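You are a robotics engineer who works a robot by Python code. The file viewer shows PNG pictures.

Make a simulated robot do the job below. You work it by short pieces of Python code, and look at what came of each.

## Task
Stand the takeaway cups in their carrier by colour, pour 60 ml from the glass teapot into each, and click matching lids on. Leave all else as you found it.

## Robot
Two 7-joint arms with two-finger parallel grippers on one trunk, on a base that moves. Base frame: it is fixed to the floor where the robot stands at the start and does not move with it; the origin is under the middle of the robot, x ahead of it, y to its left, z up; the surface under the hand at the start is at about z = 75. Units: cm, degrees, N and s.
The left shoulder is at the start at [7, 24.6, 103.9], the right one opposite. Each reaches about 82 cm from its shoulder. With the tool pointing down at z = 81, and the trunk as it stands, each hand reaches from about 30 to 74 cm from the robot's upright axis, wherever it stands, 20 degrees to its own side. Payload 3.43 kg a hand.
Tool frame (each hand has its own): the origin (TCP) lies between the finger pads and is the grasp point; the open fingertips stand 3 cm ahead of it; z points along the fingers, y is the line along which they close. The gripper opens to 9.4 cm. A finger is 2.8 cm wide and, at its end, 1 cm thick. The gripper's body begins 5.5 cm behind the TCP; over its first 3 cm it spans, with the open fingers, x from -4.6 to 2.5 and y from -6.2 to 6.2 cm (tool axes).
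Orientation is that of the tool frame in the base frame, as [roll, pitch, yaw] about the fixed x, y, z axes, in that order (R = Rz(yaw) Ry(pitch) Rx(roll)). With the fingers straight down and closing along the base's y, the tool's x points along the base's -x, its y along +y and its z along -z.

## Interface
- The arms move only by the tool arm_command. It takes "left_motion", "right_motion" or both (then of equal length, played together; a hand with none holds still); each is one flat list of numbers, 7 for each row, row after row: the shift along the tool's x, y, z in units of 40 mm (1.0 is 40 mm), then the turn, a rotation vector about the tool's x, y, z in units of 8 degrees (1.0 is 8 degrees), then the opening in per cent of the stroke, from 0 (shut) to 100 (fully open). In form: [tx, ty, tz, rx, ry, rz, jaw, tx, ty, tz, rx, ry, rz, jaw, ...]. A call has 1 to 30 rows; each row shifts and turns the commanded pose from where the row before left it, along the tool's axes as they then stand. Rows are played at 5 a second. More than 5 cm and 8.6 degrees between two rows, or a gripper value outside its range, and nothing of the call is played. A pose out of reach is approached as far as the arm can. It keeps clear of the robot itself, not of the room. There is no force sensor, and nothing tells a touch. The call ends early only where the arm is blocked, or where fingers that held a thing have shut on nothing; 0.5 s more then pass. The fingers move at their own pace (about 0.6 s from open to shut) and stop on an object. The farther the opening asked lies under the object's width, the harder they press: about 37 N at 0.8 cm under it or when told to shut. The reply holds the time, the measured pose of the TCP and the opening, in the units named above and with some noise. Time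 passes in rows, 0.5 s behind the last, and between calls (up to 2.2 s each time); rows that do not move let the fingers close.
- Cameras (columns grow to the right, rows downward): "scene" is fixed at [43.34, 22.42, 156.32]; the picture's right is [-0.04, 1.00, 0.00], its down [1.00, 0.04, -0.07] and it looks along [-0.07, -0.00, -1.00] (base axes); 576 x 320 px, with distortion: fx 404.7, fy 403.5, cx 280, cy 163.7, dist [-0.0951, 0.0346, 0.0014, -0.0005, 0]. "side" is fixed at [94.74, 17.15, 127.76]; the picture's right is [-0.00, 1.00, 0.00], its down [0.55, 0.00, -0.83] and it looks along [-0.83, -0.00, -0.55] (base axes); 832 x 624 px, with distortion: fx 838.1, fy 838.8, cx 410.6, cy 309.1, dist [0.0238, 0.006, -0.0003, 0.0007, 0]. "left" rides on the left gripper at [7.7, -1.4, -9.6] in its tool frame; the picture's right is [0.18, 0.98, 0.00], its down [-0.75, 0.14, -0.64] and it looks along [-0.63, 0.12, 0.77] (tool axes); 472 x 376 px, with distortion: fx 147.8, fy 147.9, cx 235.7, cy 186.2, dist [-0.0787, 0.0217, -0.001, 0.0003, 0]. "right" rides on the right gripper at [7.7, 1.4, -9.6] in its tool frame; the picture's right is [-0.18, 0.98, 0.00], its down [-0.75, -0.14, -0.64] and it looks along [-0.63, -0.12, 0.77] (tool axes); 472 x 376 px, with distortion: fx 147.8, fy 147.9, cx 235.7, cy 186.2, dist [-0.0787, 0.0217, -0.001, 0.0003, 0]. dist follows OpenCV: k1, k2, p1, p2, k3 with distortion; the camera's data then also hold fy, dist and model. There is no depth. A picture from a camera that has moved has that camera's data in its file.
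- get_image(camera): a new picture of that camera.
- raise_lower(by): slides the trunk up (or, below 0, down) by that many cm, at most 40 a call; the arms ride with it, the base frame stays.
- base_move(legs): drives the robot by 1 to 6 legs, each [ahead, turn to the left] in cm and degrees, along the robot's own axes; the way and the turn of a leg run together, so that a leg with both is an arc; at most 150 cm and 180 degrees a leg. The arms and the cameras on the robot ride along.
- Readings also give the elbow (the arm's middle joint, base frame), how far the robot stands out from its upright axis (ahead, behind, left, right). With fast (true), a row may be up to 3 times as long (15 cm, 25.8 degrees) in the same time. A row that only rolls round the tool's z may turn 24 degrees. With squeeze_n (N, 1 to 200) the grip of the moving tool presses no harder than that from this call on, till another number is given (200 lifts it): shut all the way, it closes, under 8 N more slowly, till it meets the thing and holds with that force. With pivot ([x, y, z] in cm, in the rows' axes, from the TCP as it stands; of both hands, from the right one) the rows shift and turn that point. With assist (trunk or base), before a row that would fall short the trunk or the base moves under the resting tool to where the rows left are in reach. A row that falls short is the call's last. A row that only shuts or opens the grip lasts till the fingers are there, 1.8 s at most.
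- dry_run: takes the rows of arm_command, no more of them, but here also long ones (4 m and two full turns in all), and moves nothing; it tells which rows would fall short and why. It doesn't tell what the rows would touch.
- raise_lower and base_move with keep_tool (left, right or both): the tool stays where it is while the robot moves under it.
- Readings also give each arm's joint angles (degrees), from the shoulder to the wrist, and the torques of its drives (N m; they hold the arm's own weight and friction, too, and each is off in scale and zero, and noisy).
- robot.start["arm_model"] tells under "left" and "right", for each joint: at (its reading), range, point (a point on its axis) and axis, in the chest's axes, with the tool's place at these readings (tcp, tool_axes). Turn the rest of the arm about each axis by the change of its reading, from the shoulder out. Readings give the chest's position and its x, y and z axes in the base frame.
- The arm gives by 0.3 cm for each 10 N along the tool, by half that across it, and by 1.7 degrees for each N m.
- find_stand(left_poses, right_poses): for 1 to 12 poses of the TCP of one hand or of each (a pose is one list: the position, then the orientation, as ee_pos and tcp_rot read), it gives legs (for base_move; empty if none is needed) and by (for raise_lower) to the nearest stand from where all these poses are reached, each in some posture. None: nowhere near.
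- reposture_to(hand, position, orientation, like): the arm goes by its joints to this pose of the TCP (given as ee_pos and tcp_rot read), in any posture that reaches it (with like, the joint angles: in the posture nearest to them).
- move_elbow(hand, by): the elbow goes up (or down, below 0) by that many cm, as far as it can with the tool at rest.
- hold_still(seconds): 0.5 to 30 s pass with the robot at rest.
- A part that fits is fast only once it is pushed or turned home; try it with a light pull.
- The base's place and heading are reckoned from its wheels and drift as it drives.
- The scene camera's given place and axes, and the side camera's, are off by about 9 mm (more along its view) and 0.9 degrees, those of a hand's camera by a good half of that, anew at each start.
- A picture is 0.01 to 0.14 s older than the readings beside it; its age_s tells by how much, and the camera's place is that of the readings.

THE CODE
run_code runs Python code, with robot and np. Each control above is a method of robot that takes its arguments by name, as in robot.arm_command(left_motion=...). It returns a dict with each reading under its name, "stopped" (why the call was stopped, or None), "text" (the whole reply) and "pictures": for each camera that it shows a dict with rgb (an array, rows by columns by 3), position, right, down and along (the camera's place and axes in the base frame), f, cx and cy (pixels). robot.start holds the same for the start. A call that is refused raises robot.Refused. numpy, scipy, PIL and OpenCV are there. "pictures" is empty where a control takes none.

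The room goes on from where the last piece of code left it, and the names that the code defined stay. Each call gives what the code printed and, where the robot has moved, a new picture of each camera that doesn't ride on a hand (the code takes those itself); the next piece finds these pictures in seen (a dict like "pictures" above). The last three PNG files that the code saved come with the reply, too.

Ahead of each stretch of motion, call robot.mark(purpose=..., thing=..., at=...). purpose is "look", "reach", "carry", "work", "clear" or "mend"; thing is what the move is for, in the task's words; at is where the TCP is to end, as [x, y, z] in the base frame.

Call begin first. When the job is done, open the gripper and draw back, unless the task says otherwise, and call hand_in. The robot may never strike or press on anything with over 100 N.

Request:
begin()

```text
The code runs in /workdir/runs/start0.
time: 0.0
left_ee_pos: [36.86, 36.46, 95.82]
left_tcp_rot: [179.8, 0.1, 179.9]
left_finger_gap: 9.41
left_joint angles: [169.6, -18.2, -30.7, 126.0, 43.4, -66.4, -25.4]
left_joint torques: [8.79, -0.63, -2.85, -5.56, 0.06, 0.05, 0.01]
left_elbow: [14.67, 17.02, 130.93]
right_ee_pos: [48.95, -0.03, 92.7]
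right_tcp_rot: [-180.0, 0.2, 179.9]
right_finger_gap: 9.4
right_joint angles: [123.1, 12.4, 63.2, 87.8, 97.6, 89.7, -143.3]
right_joint torques: [14.49, 2.4, 7.45, -5.07, 0.02, 0.05, 0.01]
right_elbow: [32.01, -28.43, 118.64]
trunk travel left (down, up): [-61.9, 22.1]
robot x, y, heading: [-0.07, 0.28, 0.3]
stands out: [54.8, 27.2, 42.6, 35.5]
chest position: [0.02, 0.02, 103.93]
chest axes: [[1.0, 0.0, -0.0001], [0.0, 1.0, -0.0001], [0.0001, 0.0001, 1.0]]
at 0 s; pictures: scene, side
```

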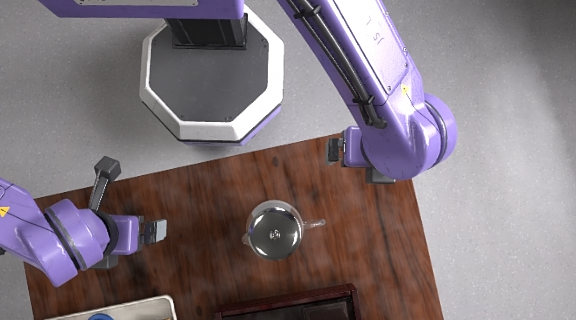

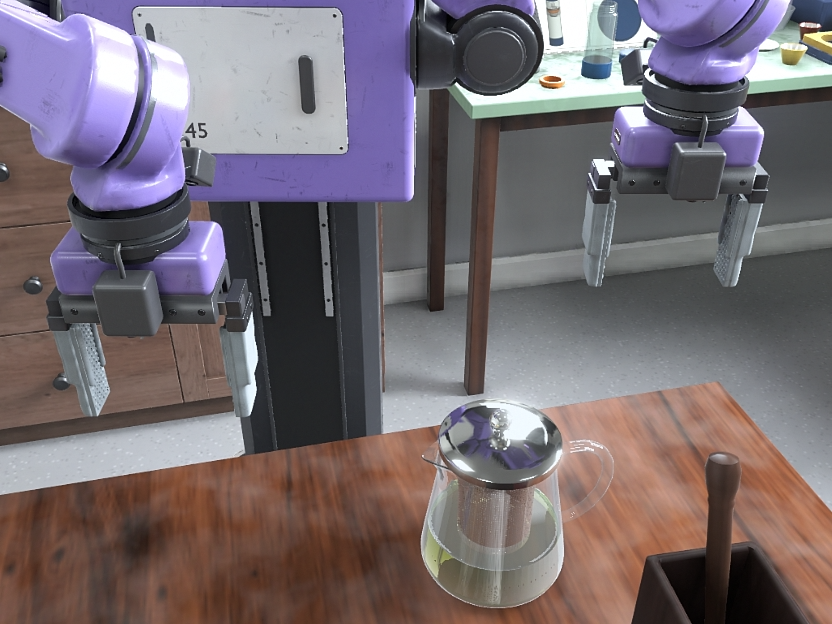

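```python
from PIL import Image
import cv2
print(robot.start.keys())
for k,v in robot.start.items():
    if k not in('pictures','text'): print(k,v)
P={}
for c in ['left','right','scene','side']:
    r=robot.get_image(camera=c)
    p=r['pictures'][c]; P[c]=p
    print(c,{k:v for k,v in p.items() if k!='rgb'})
def save(a,n,s=1):
    im=Image.fromarray(np.asarray(a).astype(np.uint8))
    if s!=1: im=im.resize((int(im.width*s),int(im.height*s)),Image.LANCZOS)
    im.save(n)
save(P['left']['rgb'],'l.png',2.5);save(P['right']['rgb'],'r.png',2.5);save(P['scene']['rgb'],'s.png',2.5)
```

```text
dict_keys(['stopped', 'text', 'time', 'left_ee_pos', 'left_tcp_rot', 'left_finger_gap', 'left_joint angles', 'left_joint torques', 'left_elbow', 'right_ee_pos', 'right_tcp_rot', 'right_finger_gap', 'right_joint angles', 'right_joint torques', 'right_elbow', 'trunk travel left (down, up)', 'robot x, y, heading', 'stands out', 'chest position', 'chest axes', 'pictures', 'arm_model'])
stopped None
time 0.0
left_ee_pos [36.86, 36.46, 95.82]
left_tcp_rot [179.8, 0.1, 179.9]
left_finger_gap 9.41
left_joint angles [169.6, -18.2, -30.7, 126.0, 43.4, -66.4, -25.4]
left_joint torques [8.79, -0.63, -2.85, -5.56, 0.06, 0.05, 0.01]
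left_elbow [14.67, 17.02, 130.93]
right_ee_pos [48.95, -0.03, 92.7]
right_tcp_rot [-180.0, 0.2, 179.9]
right_finger_gap 9.4
right_joint angles [123.1, 12.4, 63.2, 87.8, 97.6, 89.7, -143.3]
right_joint torques [14.49, 2.4, 7.45, -5.07, 0.02, 0.05, 0.01]
right_elbow [32.01, -28.43, 118.64]
trunk travel left (down, up) [-61.9, 22.1]
robot x, y, heading [-0.07, 0.28, 0.3]
stands out [54.8, 27.2, 42.6, 35.5]
chest position [0.02, 0.02, 103.93]
chest axes [[1.0, 0.0, -0.0001], [0.0, 1.0, -0.0001], [0.0001, 0.0001, 1.0]]
arm_model {'left': {'at': [169.6, -18.21, -30.73, 126.04, 43.39, -66.43, -25.43], 'range': [[-66.0, 170.0], [-23.0, 147.0], [-147.0, 147.0], [2.0, 144.0], [-164.0, 164.0], [-164.0, 164.0], [-172.0, 172.0]], 'point': [[6.99, 17.7, 0.01], [6.99, 24.62, 0.01], [8.48, 21.91, 8.12], [14.54, 17.01, 27.07], [22.97, 23.28, 23.45], [36.75, 36.39, 10.98], [36.76, 36.39, 5.48]], 'axis': [[0.0, -1.0, -0.0001], [-0.9836, 0.0, 0.1804], [-0.1714, 0.3125, -0.9343], [-0.4541, 0.8165, 0.3564], [-0.6062, -0.5764, 0.548], [0.3709, -0.7826, 0.4999], [-0.002, -0.0013, 1.0]], 'slides': [False, False, False, False, False, False, False], 'tcp': [36.79, 36.41, -8.02], 'tool_axes': [[-1.0, -0.0001, -0.002], [-0.0001, 1.0, 0.0013], [0.002, 0.0013, -1.0]]}, 'right': {'at': [123.09, 12.41, 63.17, 87.85, 97.63, 89.73, -143.26], 'range': [[-66.0, 170.0], [-23.0, 147.0], [-147.0, 147.0], [2.0, 144.0], [-164.0, 164.0], [-164.0, 164.0], [-172.0, 172.0]], 'point': [[6.99, -17.71, 0.01], [6.99, -24.63, 0.01], [14.09, -26.5, 4.64], [31.88, -28.28, 14.64], [38.95, -19.77, 13.54], [48.9, -0.15, 7.79], [48.91, -0.15, 2.29]], 'axis': [[0.0, -1.0, -0.0001], [0.5461, 0.0001, -0.8377], [0.8181, -0.215, 0.5333], [-0.4061, 0.4407, 0.8006], [0.4376, 0.8628, -0.253], [-0.5163, 0.6948, -0.5007], [0.0013, 0.0002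, -1.0]], 'slides': [False, False, False, False, False, False, False], 'tcp': [48.92, -0.15, -11.21], 'tool_axes': [[-1.0, 0.0014, -0.0013], [0.0014, 1.0, 0.0002], [0.0013, 0.0002, -1.0]]}}
left {'position': array([ 29.06,  35.11, 105.34]), 'right': array([-0.1834,  0.983 ,  0.0016]), 'down': array([0.7533, 0.1395, 0.6427]), 'along': array([ 0.6315,  0.1191, -0.7661]), 'f': 147.8, 'cx': 235.7, 'cy': 186.2, 'fy': 147.9, 'dist': array([-0.0787,  0.0217, -0.001 ,  0.0003,  0.    ]), 'model': 'radial', 'age_s': 0.035}
right {'position': array([ 41.34,   1.44, 102.2 ]), 'right': array([ 1.842e-01,  9.829e-01, -3.000e-04]), 'down': array([ 0.7528, -0.1409,  0.6429]), 'along': array([ 0.6319, -0.1187, -0.766 ]), 'f': 147.8, 'cx': 235.7, 'cy': 186.2, 'fy': 147.9, 'dist': array([-0.0787,  0.0217, -0.001 ,  0.0003,  0.    ]), 'model': 'radial', 'age_s': 0.025}
scene {'position': array([ 43.34,  22.42, 156.32]), 'right': array([-0.0391,  0.9992,  0.    ]), 'down': array([ 0.9968,  0.039 , -0.0704]), 'along': array([-0.0704, -0.0028, -0.9975]), 'f': 404.7, 'cx': 280.0, 'cy': 163.7, 'fy': 403.5, 'dist': array([-0.0951,  0.0346,  0.0014, -0.0005,  0.    ]), 'model': 'radial', 'age_s': 0.098}
side {'position': array([ 94.74,  17.15, 127.76]), 'right': array([-0.0039,  1.    ,  0.    ]), 'down': array([ 0.5511,  0.0021, -0.8345]), 'along': array([-0.8344, -0.0032, -0.5511]), 'f': 838.1, 'cx': 410.6, 'cy': 309.1, 'fy': 838.8, 'dist': array([ 0.0238,  0.006 , -0.0003,  0.0007,  0.    ]), 'model': 'radial', 'age_s': 0.059}
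at 0 s; pictures: l.png, r.png, s.png
```

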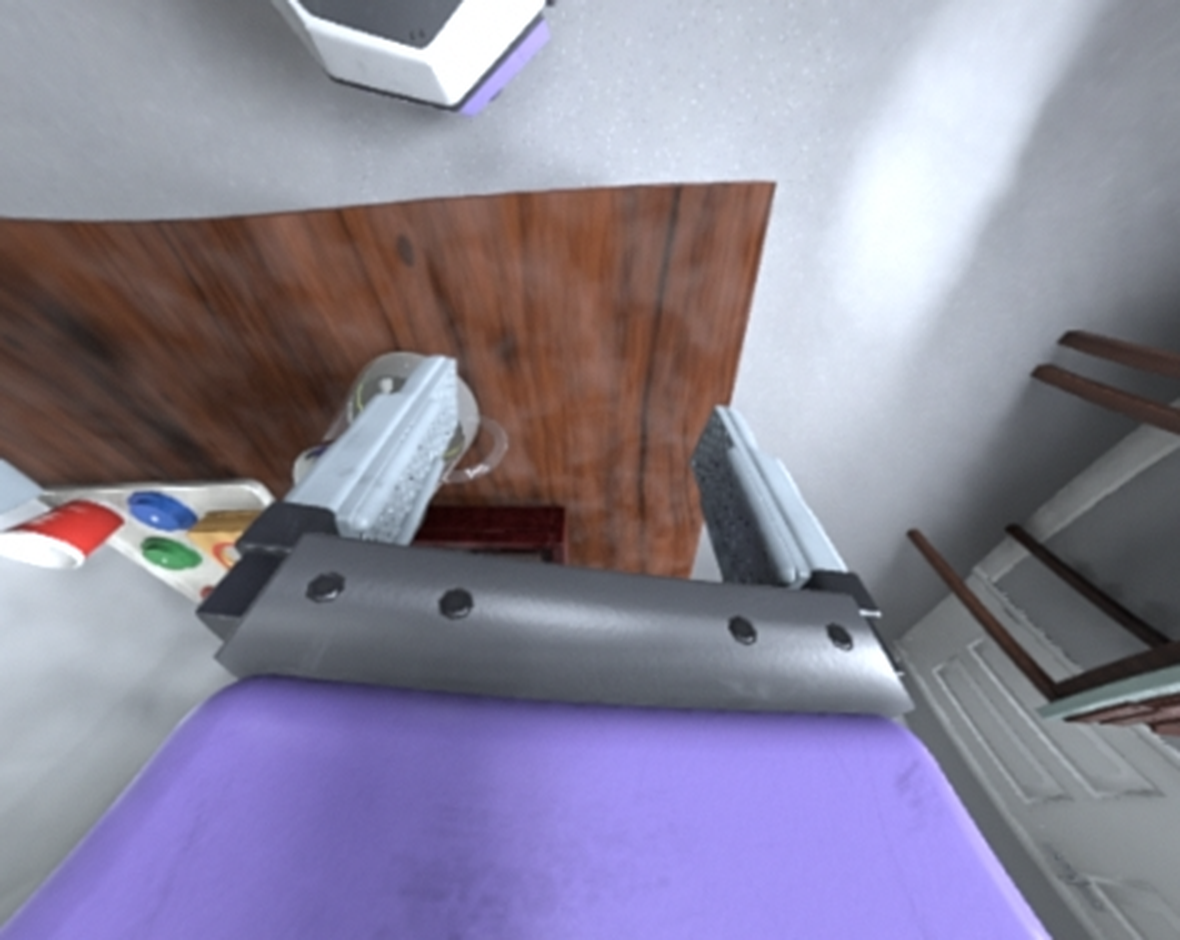

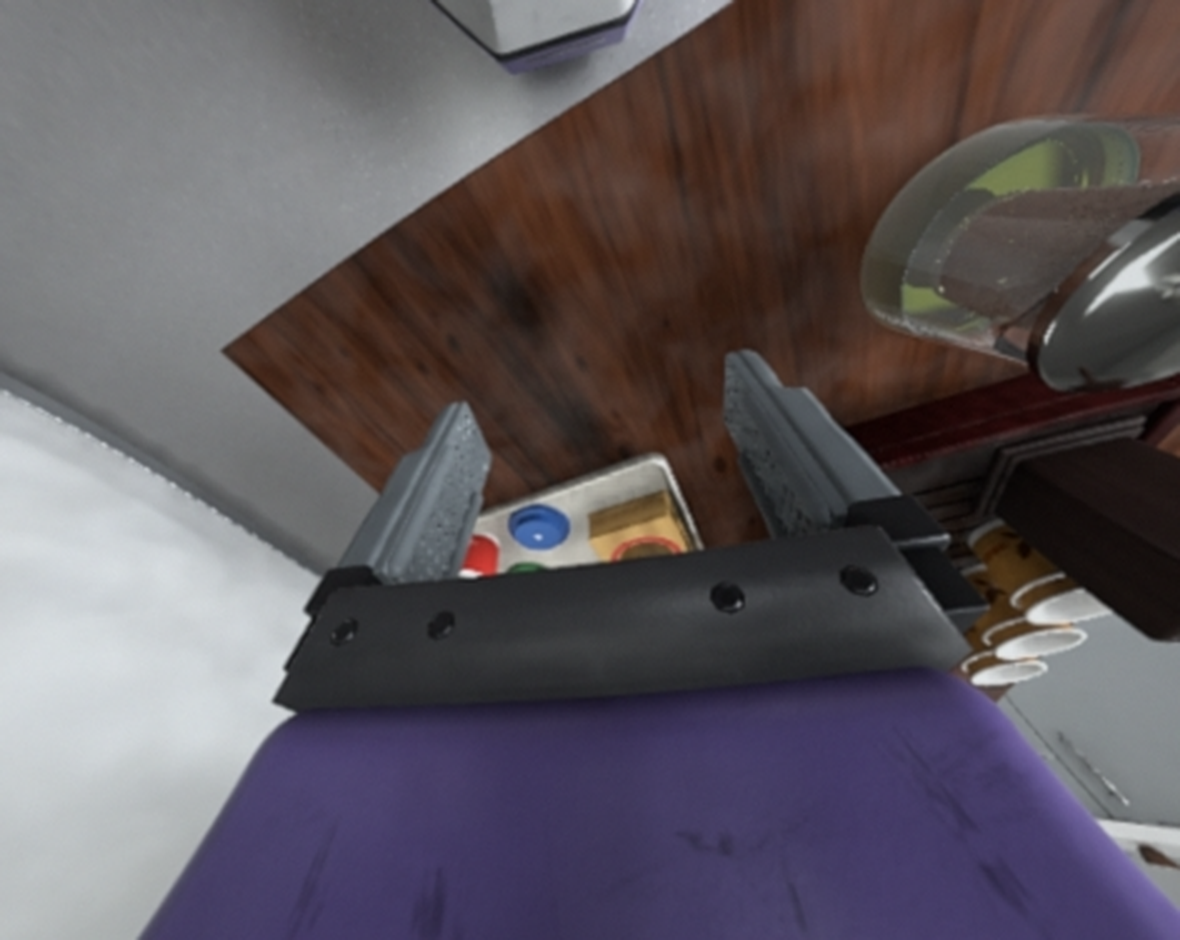

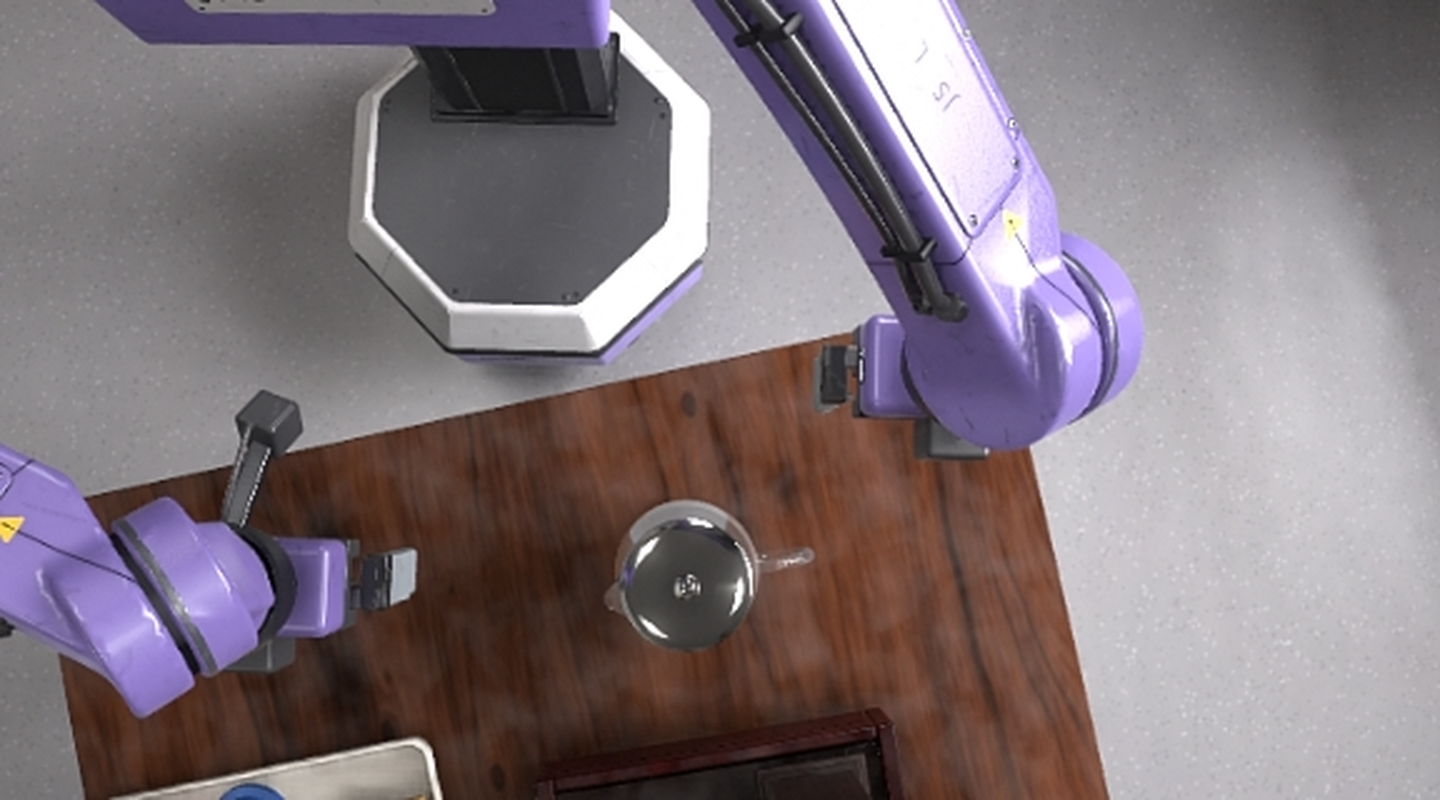

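```python
from scipy.spatial.transform import Rotation as Rot, Slerp
np.set_printoptions(precision=2,suppress=True,linewidth=160)
def Kd(p): return np.array([[p['f'],0,p['cx']],[0,p['fy'],p['cy']],[0,0,1]]),np.array(p['dist'],float)
def camR(p): return np.stack([p['right'],p['down'],p['along']],1)
def ray(p,u,v):
    K,d=Kd(p)
    n=cv2.undistortPointsIter(np.array([[[u,v]]],float),K,d,None,None,(cv2.TERM_CRITERIA_COUNT|cv2.TERM_CRITERIA_EPS,100,1e-9))[0,0]
    r=camR(p)@np.array([n[0],n[1],1]); return r/np.linalg.norm(r)
def onz(p,u,v,z):
    r=ray(p,u,v); o=np.array(p['position'],float); return o+r*(z-o[2])/r[2]
def proj(p,X):
    X=np.atleast_2d(np.array(X,float)); c=(X-p['position'])@camR(p)
    K,d=Kd(p)
    return cv2.projectPoints(c,np.zeros(3),np.zeros(3),K,d)[0][:,0]
def tri(obs):
    A=np.zeros((3,3));b=np.zeros(3);L=[]
    for p,u,v in obs:
        r=ray(p,u,v);M=np.eye(3)-np.outer(r,r);A+=M;b+=M@p['position'];L.append((M,p['position']))
    X=np.linalg.solve(A,b); return X,[round(float(np.linalg.norm(M@(X-o))),2) for M,o in L]
def crop(p,x0,y0,x1,y1,s,n,grid=0):
    a=p['rgb'] if isinstance(p,dict) else p
    c=cv2.resize(np.ascontiguousarray(a[y0:y1,x0:x1]).astype(np.uint8),None,fx=s,fy=s,interpolation=cv2.INTER_CUBIC)
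    if grid:
        for x in range((x0//grid+1)*grid,x1,grid):
            X=int((x-x0+.5)*s); cv2.line(c,(X,0),(X,8),(255,255,0),1); cv2.putText(c,str(x),(X-12,20),0,.4,(255,255,0),1)
        for y in range((y0//grid+1)*grid,y1,grid):
            Y=int((y-y0+.5)*s); cv2.line(c,(0,Y),(8,Y),(255,255,0),1); cv2.putText(c,str(y),(10,Y+4),0,.4,(255,255,0),1)
    if n: Image.fromarray(c).save(n)
    return c
P0=dict(P)
L,R_,S,D=P['left'],P['right'],P['scene'],P['side']
print('blue lid',tri([(L,162/2.5,510/2.5),(R_,539/2.5,527/2.5)]))
print('red cup base',onz(L,100/2.5,520/2.5,76), onz(R_,478/2.5,545/2.5,76))
print('green lid',onz(L,170/2.5,553/2.5,76),'red lid',onz(L,207/2.5,593/2.5,76))
print('table corner L',tri([(L,775/2.5,183/2.5),(D,717,381)]),onz(D,717,381,75),onz(L,775/2.5,183/2.5,75))
print('table corner R',onz(R_,222/2.5,350/2.5,75))
print('tray corner',tri([(L,262/2.5,482/2.5),(R_,662/2.5,455/2.5),(S,428/2.5,740/2.5)]))
print('knob',tri([(S,686/2.5,586/2.5),(D,500,415)]))
print('red ring',onz(R_,648/2.5,552/2.5,80),onz(L,235/2.5,552/2.5,80))
crop(D,390,370,650,624,4,'a.png',20);crop(L,0,160,140,260,8,'b.png',10);crop(S,230,190,340,275,10,'c.png',10)
```

```text
blue lid (array([67.96, -8.72, 77.92]), [0.27, 0.27])
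red cup base [ 73.81 -20.51  76.  ] [ 72.29 -17.34  76.  ]
green lid [ 80.07 -15.79  76.  ] red lid [ 90.92 -15.99  76.  ]
table corner L (array([27.33, 47.9 , 74.54]), [0.11, 0.11]) [27.88 47.76 75.  ] [27.35 47.6  75.  ]
table corner R [ 46.5  -29.56  75.  ]
tray corner (array([63.85,  2.86, 75.55]), [0.62, 1.36, 1.48])
knob (array([50.36, 22.46, 89.77]), [0.69, 0.69])
red ring [71.64  1.64 80.  ] [71.14 -0.42 80.  ]
at 0 s; pictures: a.png, b.png, c.png
```

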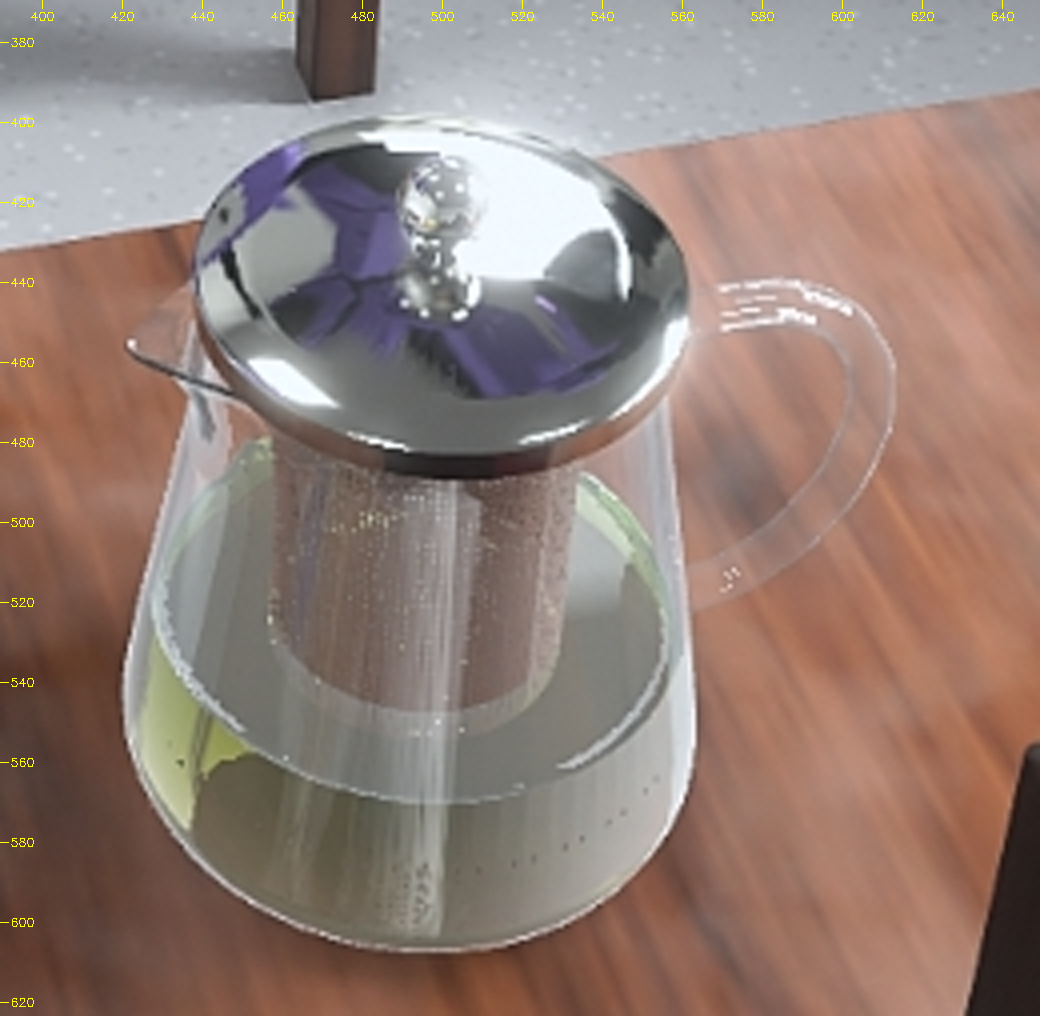

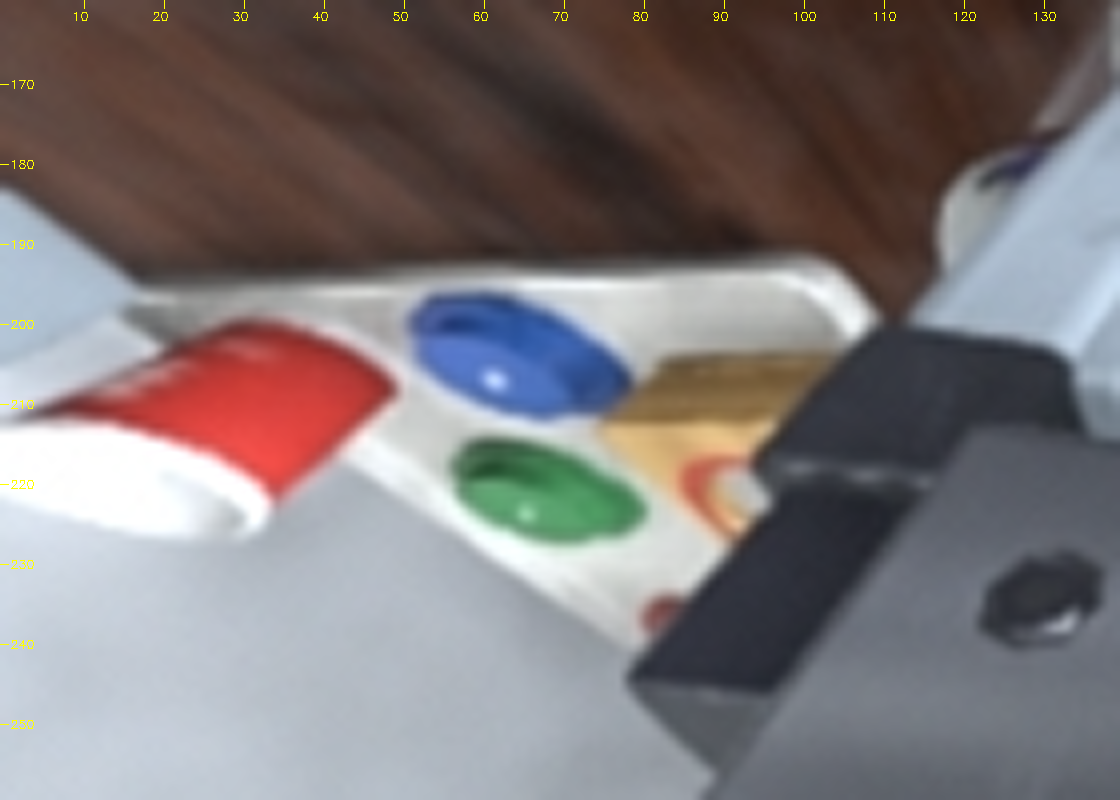

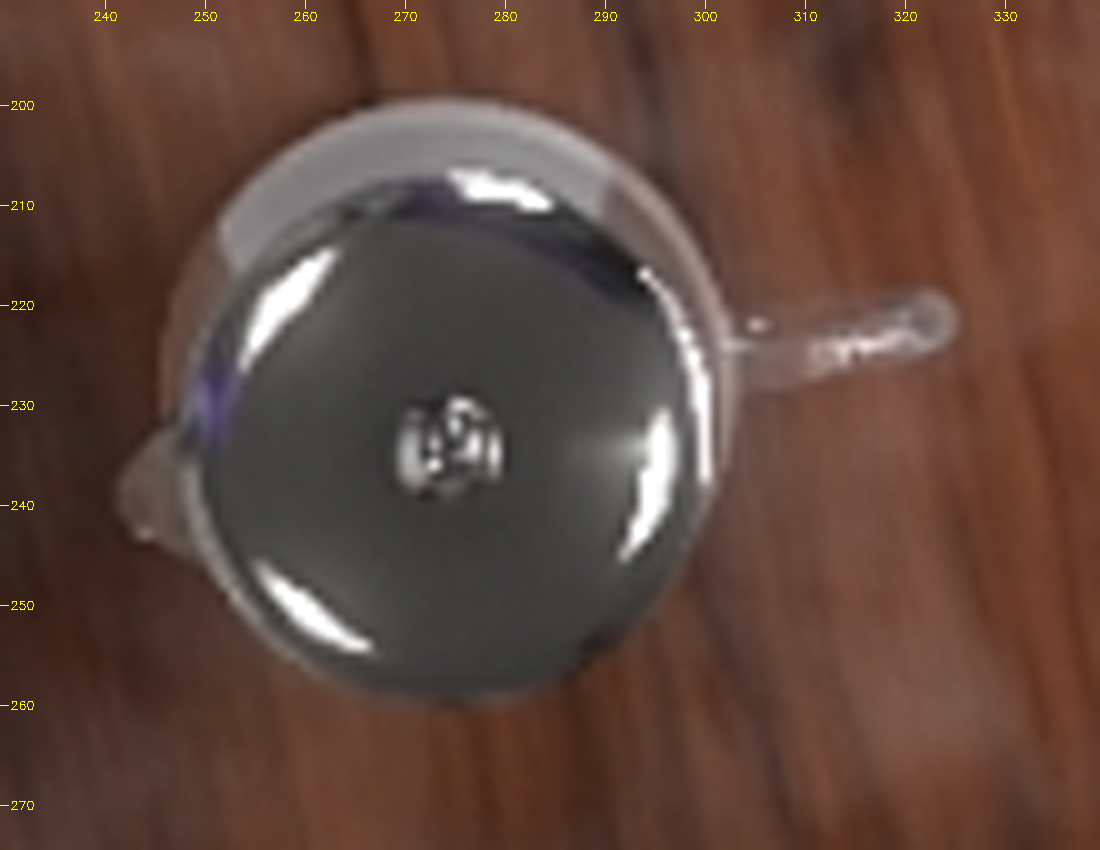

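```python
print('wall',[onz(R_,u/2.5,v/2.5,0) for u,v in[(0,372),(160,468),(320,572)]])
print('stick top',[onz(D,722,455,z) for z in (90,95,100)])
print('holder corner',tri([(D,647,557),(R_,1170/2.5,640/2.5)]),tri([(D,647,557),(R_,1135/2.5,437/2.5)]))
ST={'last':robot.start}
def RR(rpy): return Rot.from_euler('xyz',rpy,degrees=True)
def meas(h,r=None):
    r=r or ST['last']; return np.array(r[h+'_ee_pos'],float),RR(r[h+'_tcp_rot'])
CMD={h:meas(h) for h in('left','right')}
JAW={'left':100.,'right':100.}
def rows_from(p0,R0,poses):
    out=[]
    for p,R,j in poses:
        t=R0.inv().apply(p-p0)/4.; w=np.degrees((R0.inv()*R).as_rotvec())/8.
        out.append([*t,*w,float(j)]); p0,R0=p,R
    return out
def path(p0,R0,j0,wps,v=3.0,w=6.5,ease=True,rnd=3.0,n=None):
    """wps: list of (p,R,jaw). Rounded corners, eased ends. v cm/row, w deg/row"""
    Ps=[np.array(p0,float)];Rs=[R0];Js=[j0]
    for p,R,j in wps:
        Ps.append(Ps[-1] if p is None else np.array(p,float));Rs.append(Rs[-1] if R is None else R);Js.append(Js[-1] if j is None else j)
    c=[0]
    for i in range(1,len(Ps)):
        c.append(c[-1]+max(np.linalg.norm(Ps[i]-Ps[i-1])/v,np.degrees((Rs[i-1].inv()*Rs[i]).magnitude())/w,1e-3))
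    c=np.array(c);T=c[-1];Ps=np.array(Ps);sl=Slerp(c,Rot.concatenate(Rs))
    def at(s):
        hw=min(rnd/v,s,T-s)
        ss=np.clip(np.linspace(s-hw,s+hw,9),0,T)
        p=np.stack([np.interp(ss,c,Ps[:,k]) for k in range(3)],1).mean(0)
        return p,sl(ss).mean(),float(np.interp(s,c,Js))
    N=n or int(np.ceil(T+(2 if ease else 0)))
    wt=np.ones(N)
    if ease:
        for i,f in enumerate((.35,.7)):
            if i<N: wt[i]=min(wt[i],f);wt[-1-i]=min(wt[-1-i],f)
    s=np.cumsum(wt)/wt.sum()*T
    return [at(min(x,T)) for x in s]
def flat(r): return [float(x) for row in r for x in row]
def show(r):
    print('t',r['time'],'stopped',r['stopped'])
    for h in('left','right'): print(h,r[h+'_ee_pos'],r[h+'_tcp_rot'],'gap',r[h+'_finger_gap'],'q',r[h+'_joint angles'],'tau',r[h+'_joint torques'],'el',r[h+'_elbow'])
    print('base',r['robot x, y, heading'],'chest',r['chest position'])
def play(pl,dry=False,quiet=False,**kw):
    """pl: {hand:[(p,R,j)...]}"""
    N=max(len(x) for x in pl.values())
    pl={h:list(x)+[x[-1]]*(N-len(x)) for h,x in pl.items()}
    rows={h:rows_from(*CMD[h],x) for h,x in pl.items()}
    if dry:
        if N>30:
            idx=np.unique(np.linspace(0,N-1,30).round().astype(int)); rows={h:rows_from(*CMD[h],[x[i] for i in idx]) for h,x in pl.items()}
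        r=robot.dry_run(**{h+'_motion':flat(x) for h,x in rows.items()}); print(r['text']); return r
    for i in range(0,N,30):
        r=robot.arm_command(**{h+'_motion':flat(x[i:i+30]) for h,x in rows.items()},**kw); ST['last']=r
        for h,x in pl.items():
            e=x[min(i+30,N)-1]; CMD[h]=(e[0],e[1]); JAW[h]=e[2]
        if r['stopped']:
            print(r['text'])
            for h in pl: CMD[h]=meas(h)
            break
    if not quiet: show(r)
    return r
def go(h,wps,dry=False,v=3.0,w=6.5,ease=True,rnd=3.0,**kw):
    return play({h:path(*CMD[h],JAW[h],wps,v,w,ease,rnd)},dry=dry,**kw)
def pic(c):
    r=robot.get_image(camera=c); return r['pictures'][c]
DOWN=RR([180,0,180])
def ori(yaw=0,pitch=0,roll=0):
    # fingers down, leaned forward by pitch, heading yaw
    return Rot.from_euler('z',yaw,degrees=True)*Rot.from_euler('y',-pitch,degrees=True)*DOWN*Rot.from_euler('z',roll,degrees=True)
go('right',[([66,-9,101],ori(0,20),100)],dry=True)
```

```text
wall [array([  55.1, -187.6,    0. ]), array([  96.25, -180.03,    0.  ]), array([ 169.87, -161.41,    0.  ])]
stick top [array([54.55, 37.07, 90.  ]), array([59.87, 34.43, 95.  ]), array([ 65.19,  31.79, 100.  ])]
holder corner (array([66.24, 28.83, 93.78]), [0.22, 0.22]) (array([59.2 , 31.69, 85.31]), [0.33, 0.33])
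every row is in reach
at 0 s; pictures: scene, side
```

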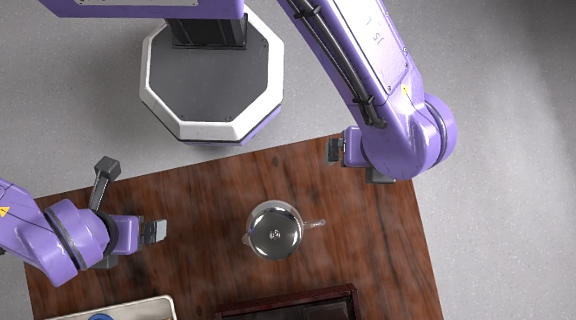

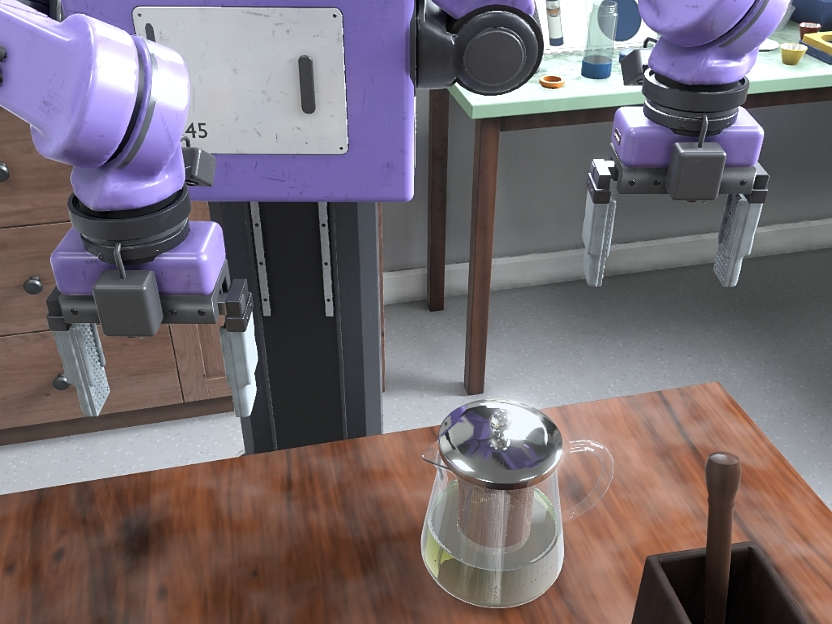

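```python
robot.mark(purpose="reach",thing="takeaway cups",at=[70,-11,99])
go('right',[([70,-11,99],ori(13,15),100)])
P1=pic('right');save(P1['rgb'],'r.png',2.5)
```

```text
t 2.1 stopped None
left [36.86, 36.45, 95.82] [179.8, 0.1, 179.9] gap 9.41 q [169.6, -18.2, -30.7, 126.0, 43.4, -66.4, -25.4] tau [8.73, -0.28, -2.64, -5.84, 0.03, 0.03, 0.01] el [14.71, 16.91, 130.68]
right [62.52, -7.1, 96.73] [179.7, 9.6, -172.0] gap 9.4 q [118.7, 12.6, 61.5, 63.3, 91.8, 92.4, -172.5] tau [16.79, 1.7, 7.07, -5.0, -0.13, -0.18, 0.07] el [33.2, -28.53, 116.66]
base [-0.07, 0.28, 0.3] chest [0.02, 0.0, 103.93]
at 2 s; pictures: scene, side, r.png
```

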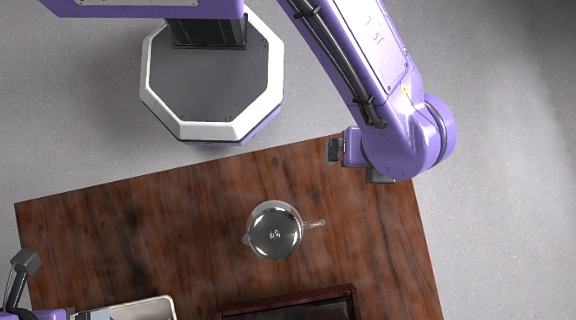

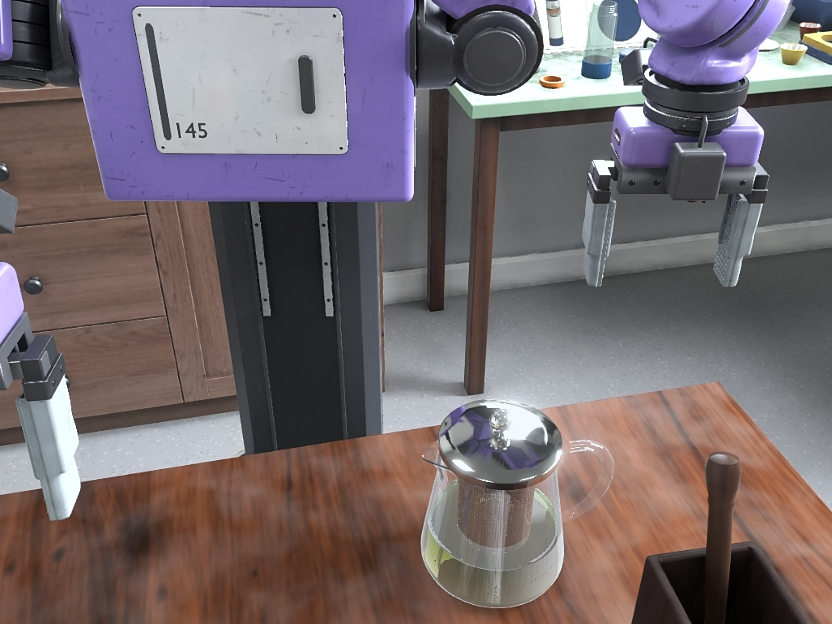

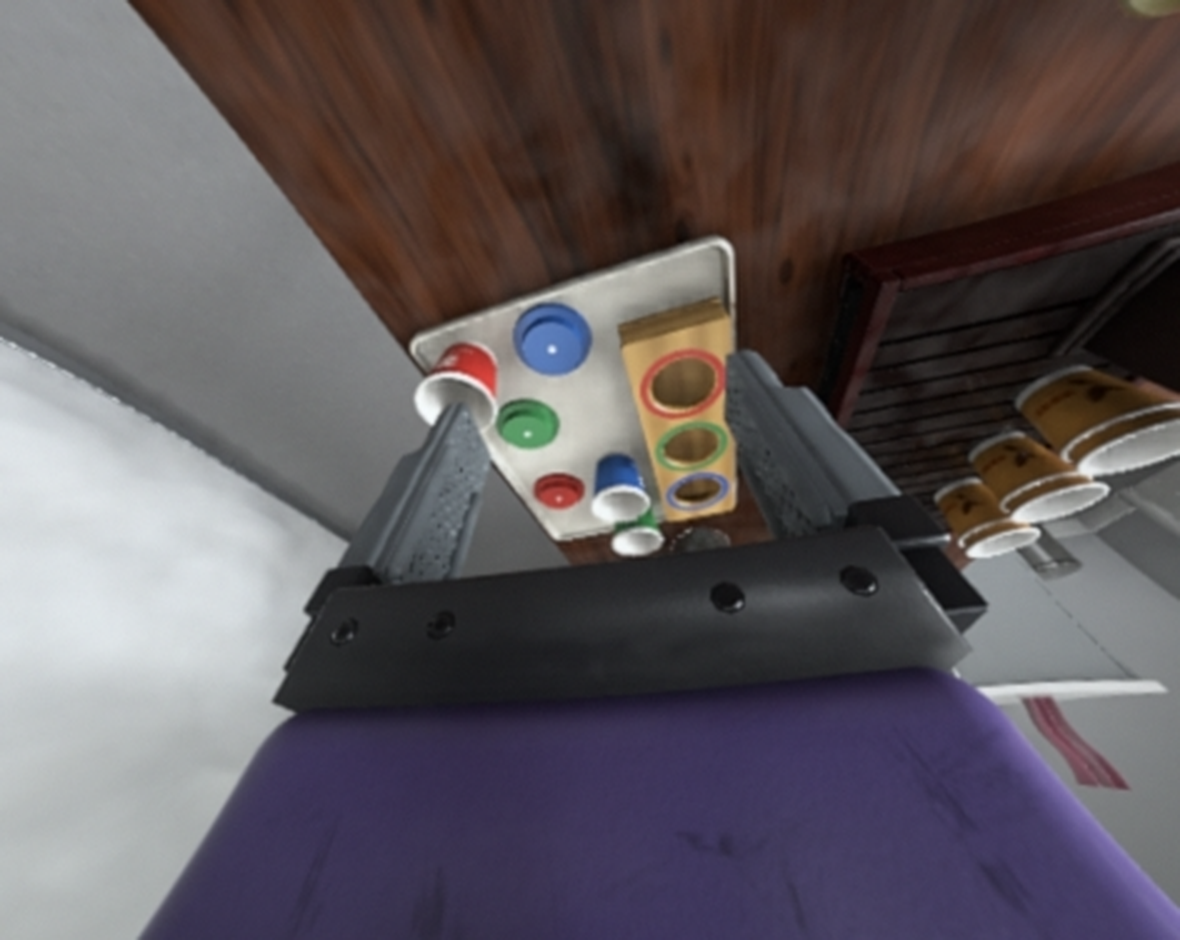

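```python
print(ST['last']['text']); print(ST['last'].keys())
CMD['right']=meas('right')
crop(P1,155,85,315,235,7,'a.png',10)
f=lambda u,v,z: onz(P1,u/2.5,v/2.5,z)
print('red ring',f(683,383,80),'green ring',f(692,445,80),'blue ring',f(697,491,80))
print('lids b',f(552,349,78),'g',f(527,434,78),'r',f(559,497,78))
print('cups r',f(456,402,83),'b',f(620,503,83),'g',f(637,542,83))
print('tray',f(728,238,76),f(408,340,76),f(555,541,76),f(738,512,76))
print('blue dot',tri([(P1,552/2.5,349/2.5),(R_,538/2.5,536/2.5),(L,61,207)]))
print('green dot',tri([(P1,527/2.5,434/2.5),(L,65.3,223.5)]))
```

```text
time: 2.1
left_ee_pos: [36.86, 36.45, 95.82]
left_tcp_rot: [179.8, 0.1, 179.9]
left_finger_gap: 9.41
left_joint angles: [169.6, -18.2, -30.7, 126.0, 43.4, -66.4, -25.4]
left_joint torques: [8.73, -0.28, -2.64, -5.84, 0.03, 0.03, 0.01]
left_elbow: [14.71, 16.91, 130.68]
right_ee_pos: [62.52, -7.1, 96.73]
right_tcp_rot: [179.7, 9.6, -172.0]
right_finger_gap: 9.4
right_joint angles: [118.7, 12.6, 61.5, 63.3, 91.8, 92.4, -172.5]
right_joint torques: [16.79, 1.7, 7.07, -5.0, -0.13, -0.18, 0.07]
right_elbow: [33.2, -28.53, 116.66]
right hand out of reach, approached as far as the arm can: row 7 (row 7: joint 7 at its end (1 is at the shoulder); short by 0.7 cm and 1.0 degrees)
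right joints allow a turn about the tool's z of: [340.0, 0.0]
trunk travel left (down, up): [-61.9, 22.1]
robot x, y, heading: [-0.07, 0.28, 0.3]
stands out: [66.3, 27.2, 42.6, 36.4]
chest position: [0.02, 0.0, 103.93]
chest axes: [[1.0, 0.0, -0.0001], [0.0, 1.0, 0.0001], [0.0001, -0.0001, 1.0]]
dict_keys(['stopped', 'text', 'time', 'left_ee_pos', 'left_tcp_rot', 'left_finger_gap', 'left_joint angles', 'left_joint torques', 'left_elbow', 'right_ee_pos', 'right_tcp_rot', 'right_finger_gap', 'right_joint angles', 'right_joint torques', 'right_elbow', 'right hand out of reach, approached as far as the arm can', "right joints allow a turn about the tool's z of", 'trunk travel left (down, up)', 'robot x, y, heading', 'stands out', 'chest position', 'chest axes', 'pictures'])
red ring [72.26  0.98 80.  ] green ring [79.89  2.99 80.  ] blue ring [87.67  4.88 80.  ]
lids b [69.63 -9.71 78.  ] g [ 79.08 -13.37  78.  ] r [ 90.11 -11.3   78.  ]
cups r [ 70.5  -16.91  83.  ] b [84.86 -4.32 83.  ] g [93.36 -2.08 83.  ]
tray [62.51  3.74 76.  ] [ 68.99 -22.17  76.  ] [104.52 -13.52  76.  ] [99.06 13.91 76.  ]
blue dot (array([68.98, -9.46, 78.47]), [0.36, 0.46, 0.48])
green dot (array([ 78.02, -13.34,  78.54]), [0.42, 0.42])
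at 2 s; pictures: a.png
```

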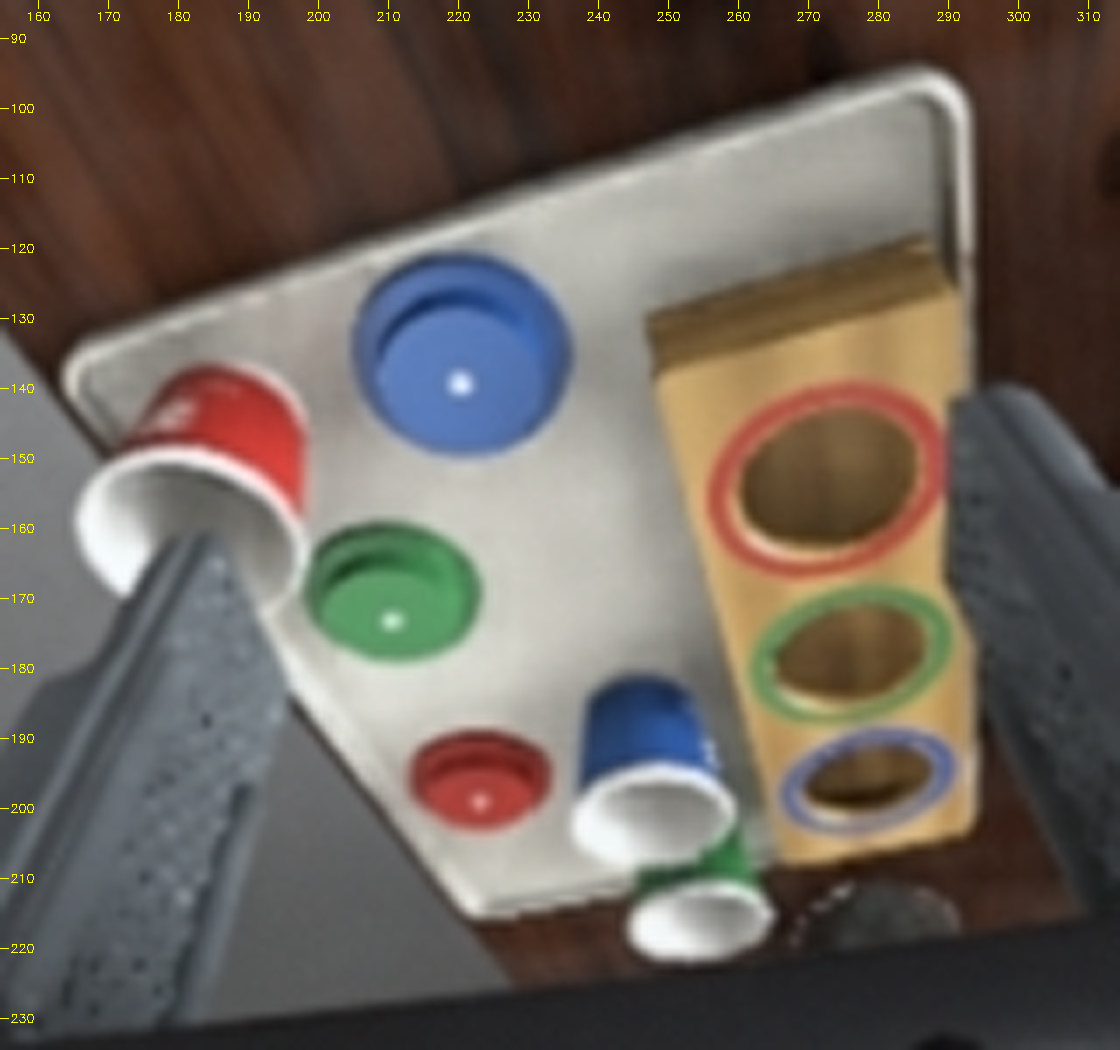

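```python
from scipy.optimize import least_squares
AM=robot.start['arm_model']
def fk(h,q,full=False):
    m=AM[h];R=np.eye(3);t=np.zeros(3);pts=[]
    for i in range(7):
        a=np.array(m['axis'][i]);a=a/np.linalg.norm(a);p=np.array(m['point'][i])
        pts.append(R@p+t)
        Ri=cv2.Rodrigues(a*np.radians(q[i]-m['at'][i]))[0]
        t=t+R@(p-Ri@p);R=R@Ri
    pos=R@np.array(m['tcp'])+t;A=R@np.array(m['tool_axes']).T
    return (pos,A,np.array(pts)) if full else (pos,A)
r=ST['last'];p,A=fk('right',r['right_joint angles']);print(p+r['chest position'],Rot.from_matrix(A).as_euler('xyz',degrees=True))
for e in(2,20,40,60,90,120,144):
    q=list(r['right_joint angles']);q[3]=e;pts=fk('right',q,True)[2];print(e,np.linalg.norm(pts[5]-pts[1]))
# teapot in the side camera, in its vertical plane
yawT=np.radians(13.9);U=np.array([np.cos(yawT),np.sin(yawT),0]);V=np.array([-np.sin(yawT),np.cos(yawT),0]);Z=np.array([0,0,1.])
print('handle dir in scene',onz(S,322.5,221.3,84)-onz(S,274.5,233.5,87.5), onz(S,241,239,87)-onz(S,274.5,233.5,87.5))
def circ(c,r,n=90):
    a=np.linspace(0,2*np.pi,n,endpoint=False);return np.array(c)+r*np.stack([np.cos(a),np.sin(a),0*a],1)
def cres(p,pts,c,r):
    return [np.linalg.norm(onz(p,u,v,c[2])[:2]-c[:2])-r for u,v in pts]
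g=lambda L_:[(390+(x+.5)/4-.5,370+(y+.5)/4-.5) for x,y in L_]
lid=g([(194,285),(230,190),(320,135),(430,116),(560,145),(660,220),(689,290),(650,385),(560,437),(450,454),(330,432),(240,375)])
liq=g([(152,600),(185,680),(245,738),(340,786),(450,803),(560,775),(635,720),(668,630),(640,530),(585,475),(255,445),(185,515)])
bot=g([(190,850),(260,908),(340,942),(430,952),(520,937),(600,897),(665,835)])
def res(x):
    cx,cy,zl,rl,zq,rq,rb=x
    return np.r_[cres(D,lid,np.array([cx,cy,zl]),rl),cres(D,liq,np.array([cx,cy,zq]),rq),cres(D,bot,np.array([cx,cy,75.6]),rb),(rb-5.5)*3]
s=least_squares(res,[50,23,87,4.4,79,5,5.5]);print(s.x,np.abs(s.fun).max())
cT=np.array([*s.x[:2],75])
def onpl(p,u,v,c,n):
    r=ray(p,u,v);o=np.array(p['position'],float);return o+r*((c-o)@n)/(r@n)
for nm,pts in [('handle',[(700,312),(740,305),(790,300),(835,315),(865,355),(872,400),(855,465),(815,520),(765,560),(700,588)]),('spout',[(127,345),(190,440)])]:
    print(nm,[tuple(np.round([(X-cT)@V,X[2]-75],2)) for X in [onpl(D,u,v,cT,U) for u,v in g(pts)]])
C0=np.array([46.5,-29.6,0])
def uv(X): X=np.array(X);return np.array([(X-C0)@U,(X-C0)@V,X[2]])
def xy(u,v,z): return C0+u*U+v*V+z*Z
for a,b in [((1002,541),(1008,672)),((1059,501),(1040,641)),((1150,447),(1075,605))]:
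    X,e=tri([(P1,a[0]/2.5,a[1]/2.5),(R_,b[0]/2.5,b[1]/2.5)]);print('orange top',uv(X),e)
X,e=tri([(P1,848/2.5,256/2.5),(S,538/2.5,775/2.5)]);print('tea tray corner',uv(X),e)
print('tea tray',uv(f(845,258,75)),[uv(f(880,280,z)) for z in(77,78,79,80)])
print('holder',uv([66.24,28.83,93.78]),'teapot',uv(cT))
crop(P1,320,50,472,250,5,'a.png',10)
```

```text
[62.54 -7.26 96.78] [ 179.69    9.51 -172.19]
2 62.49713234876379
20 62.48882832003251
40 60.6856875277124
60 57.04948472353987
90 48.41984592270485
120 36.54114452196914
144 25.283648676742445
handle dir in scene [-2.13  8.41 -3.5 ] [ 1.21 -5.66 -0.5 ]
[49.85 23.29 87.07  4.39 78.91  4.87  5.5 ] 0.15117394092072978
handle [(np.float64(5.21), np.float64(10.06)), (np.float64(6.0), np.float64(10.06)), (np.float64(7.0), np.float64(9.97)), (np.float64(7.98), np.float64(9.38)), (np.float64(8.74), np.float64(8.2)), (np.float64(9.06), np.float64(6.96)), (np.float64(8.93), np.float64(5.25)), (np.float64(8.27), np.float64(3.91)), (np.float64(7.32), np.float64(3.03)), (np.float64(6.0), np.float64(2.58))]
spout [(np.float64(-5.72), np.float64(11.66)), (np.float64(-4.53), np.float64(9.07))]
orange top [58.3  55.38 88.04] [0.19, 0.19]
orange top [50.29 55.91 88.01] [0.15, 0.15]
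orange top [41.59 55.25 88.61] [0.01, 0.01]
tea tray corner [27.24 35.39 79.28] [1.57, 1.57]
tea tray [27.95 37.94 75.  ] [array([29.41, 39.89, 77.  ]), array([28.79, 39.19, 78.  ]), array([28.16, 38.49, 79.  ]), array([27.53, 37.8 , 80.  ])]
holder [33.2  51.98 93.78] teapot [15.95 50.54 75.  ]
at 2 s; pictures: a.png
```

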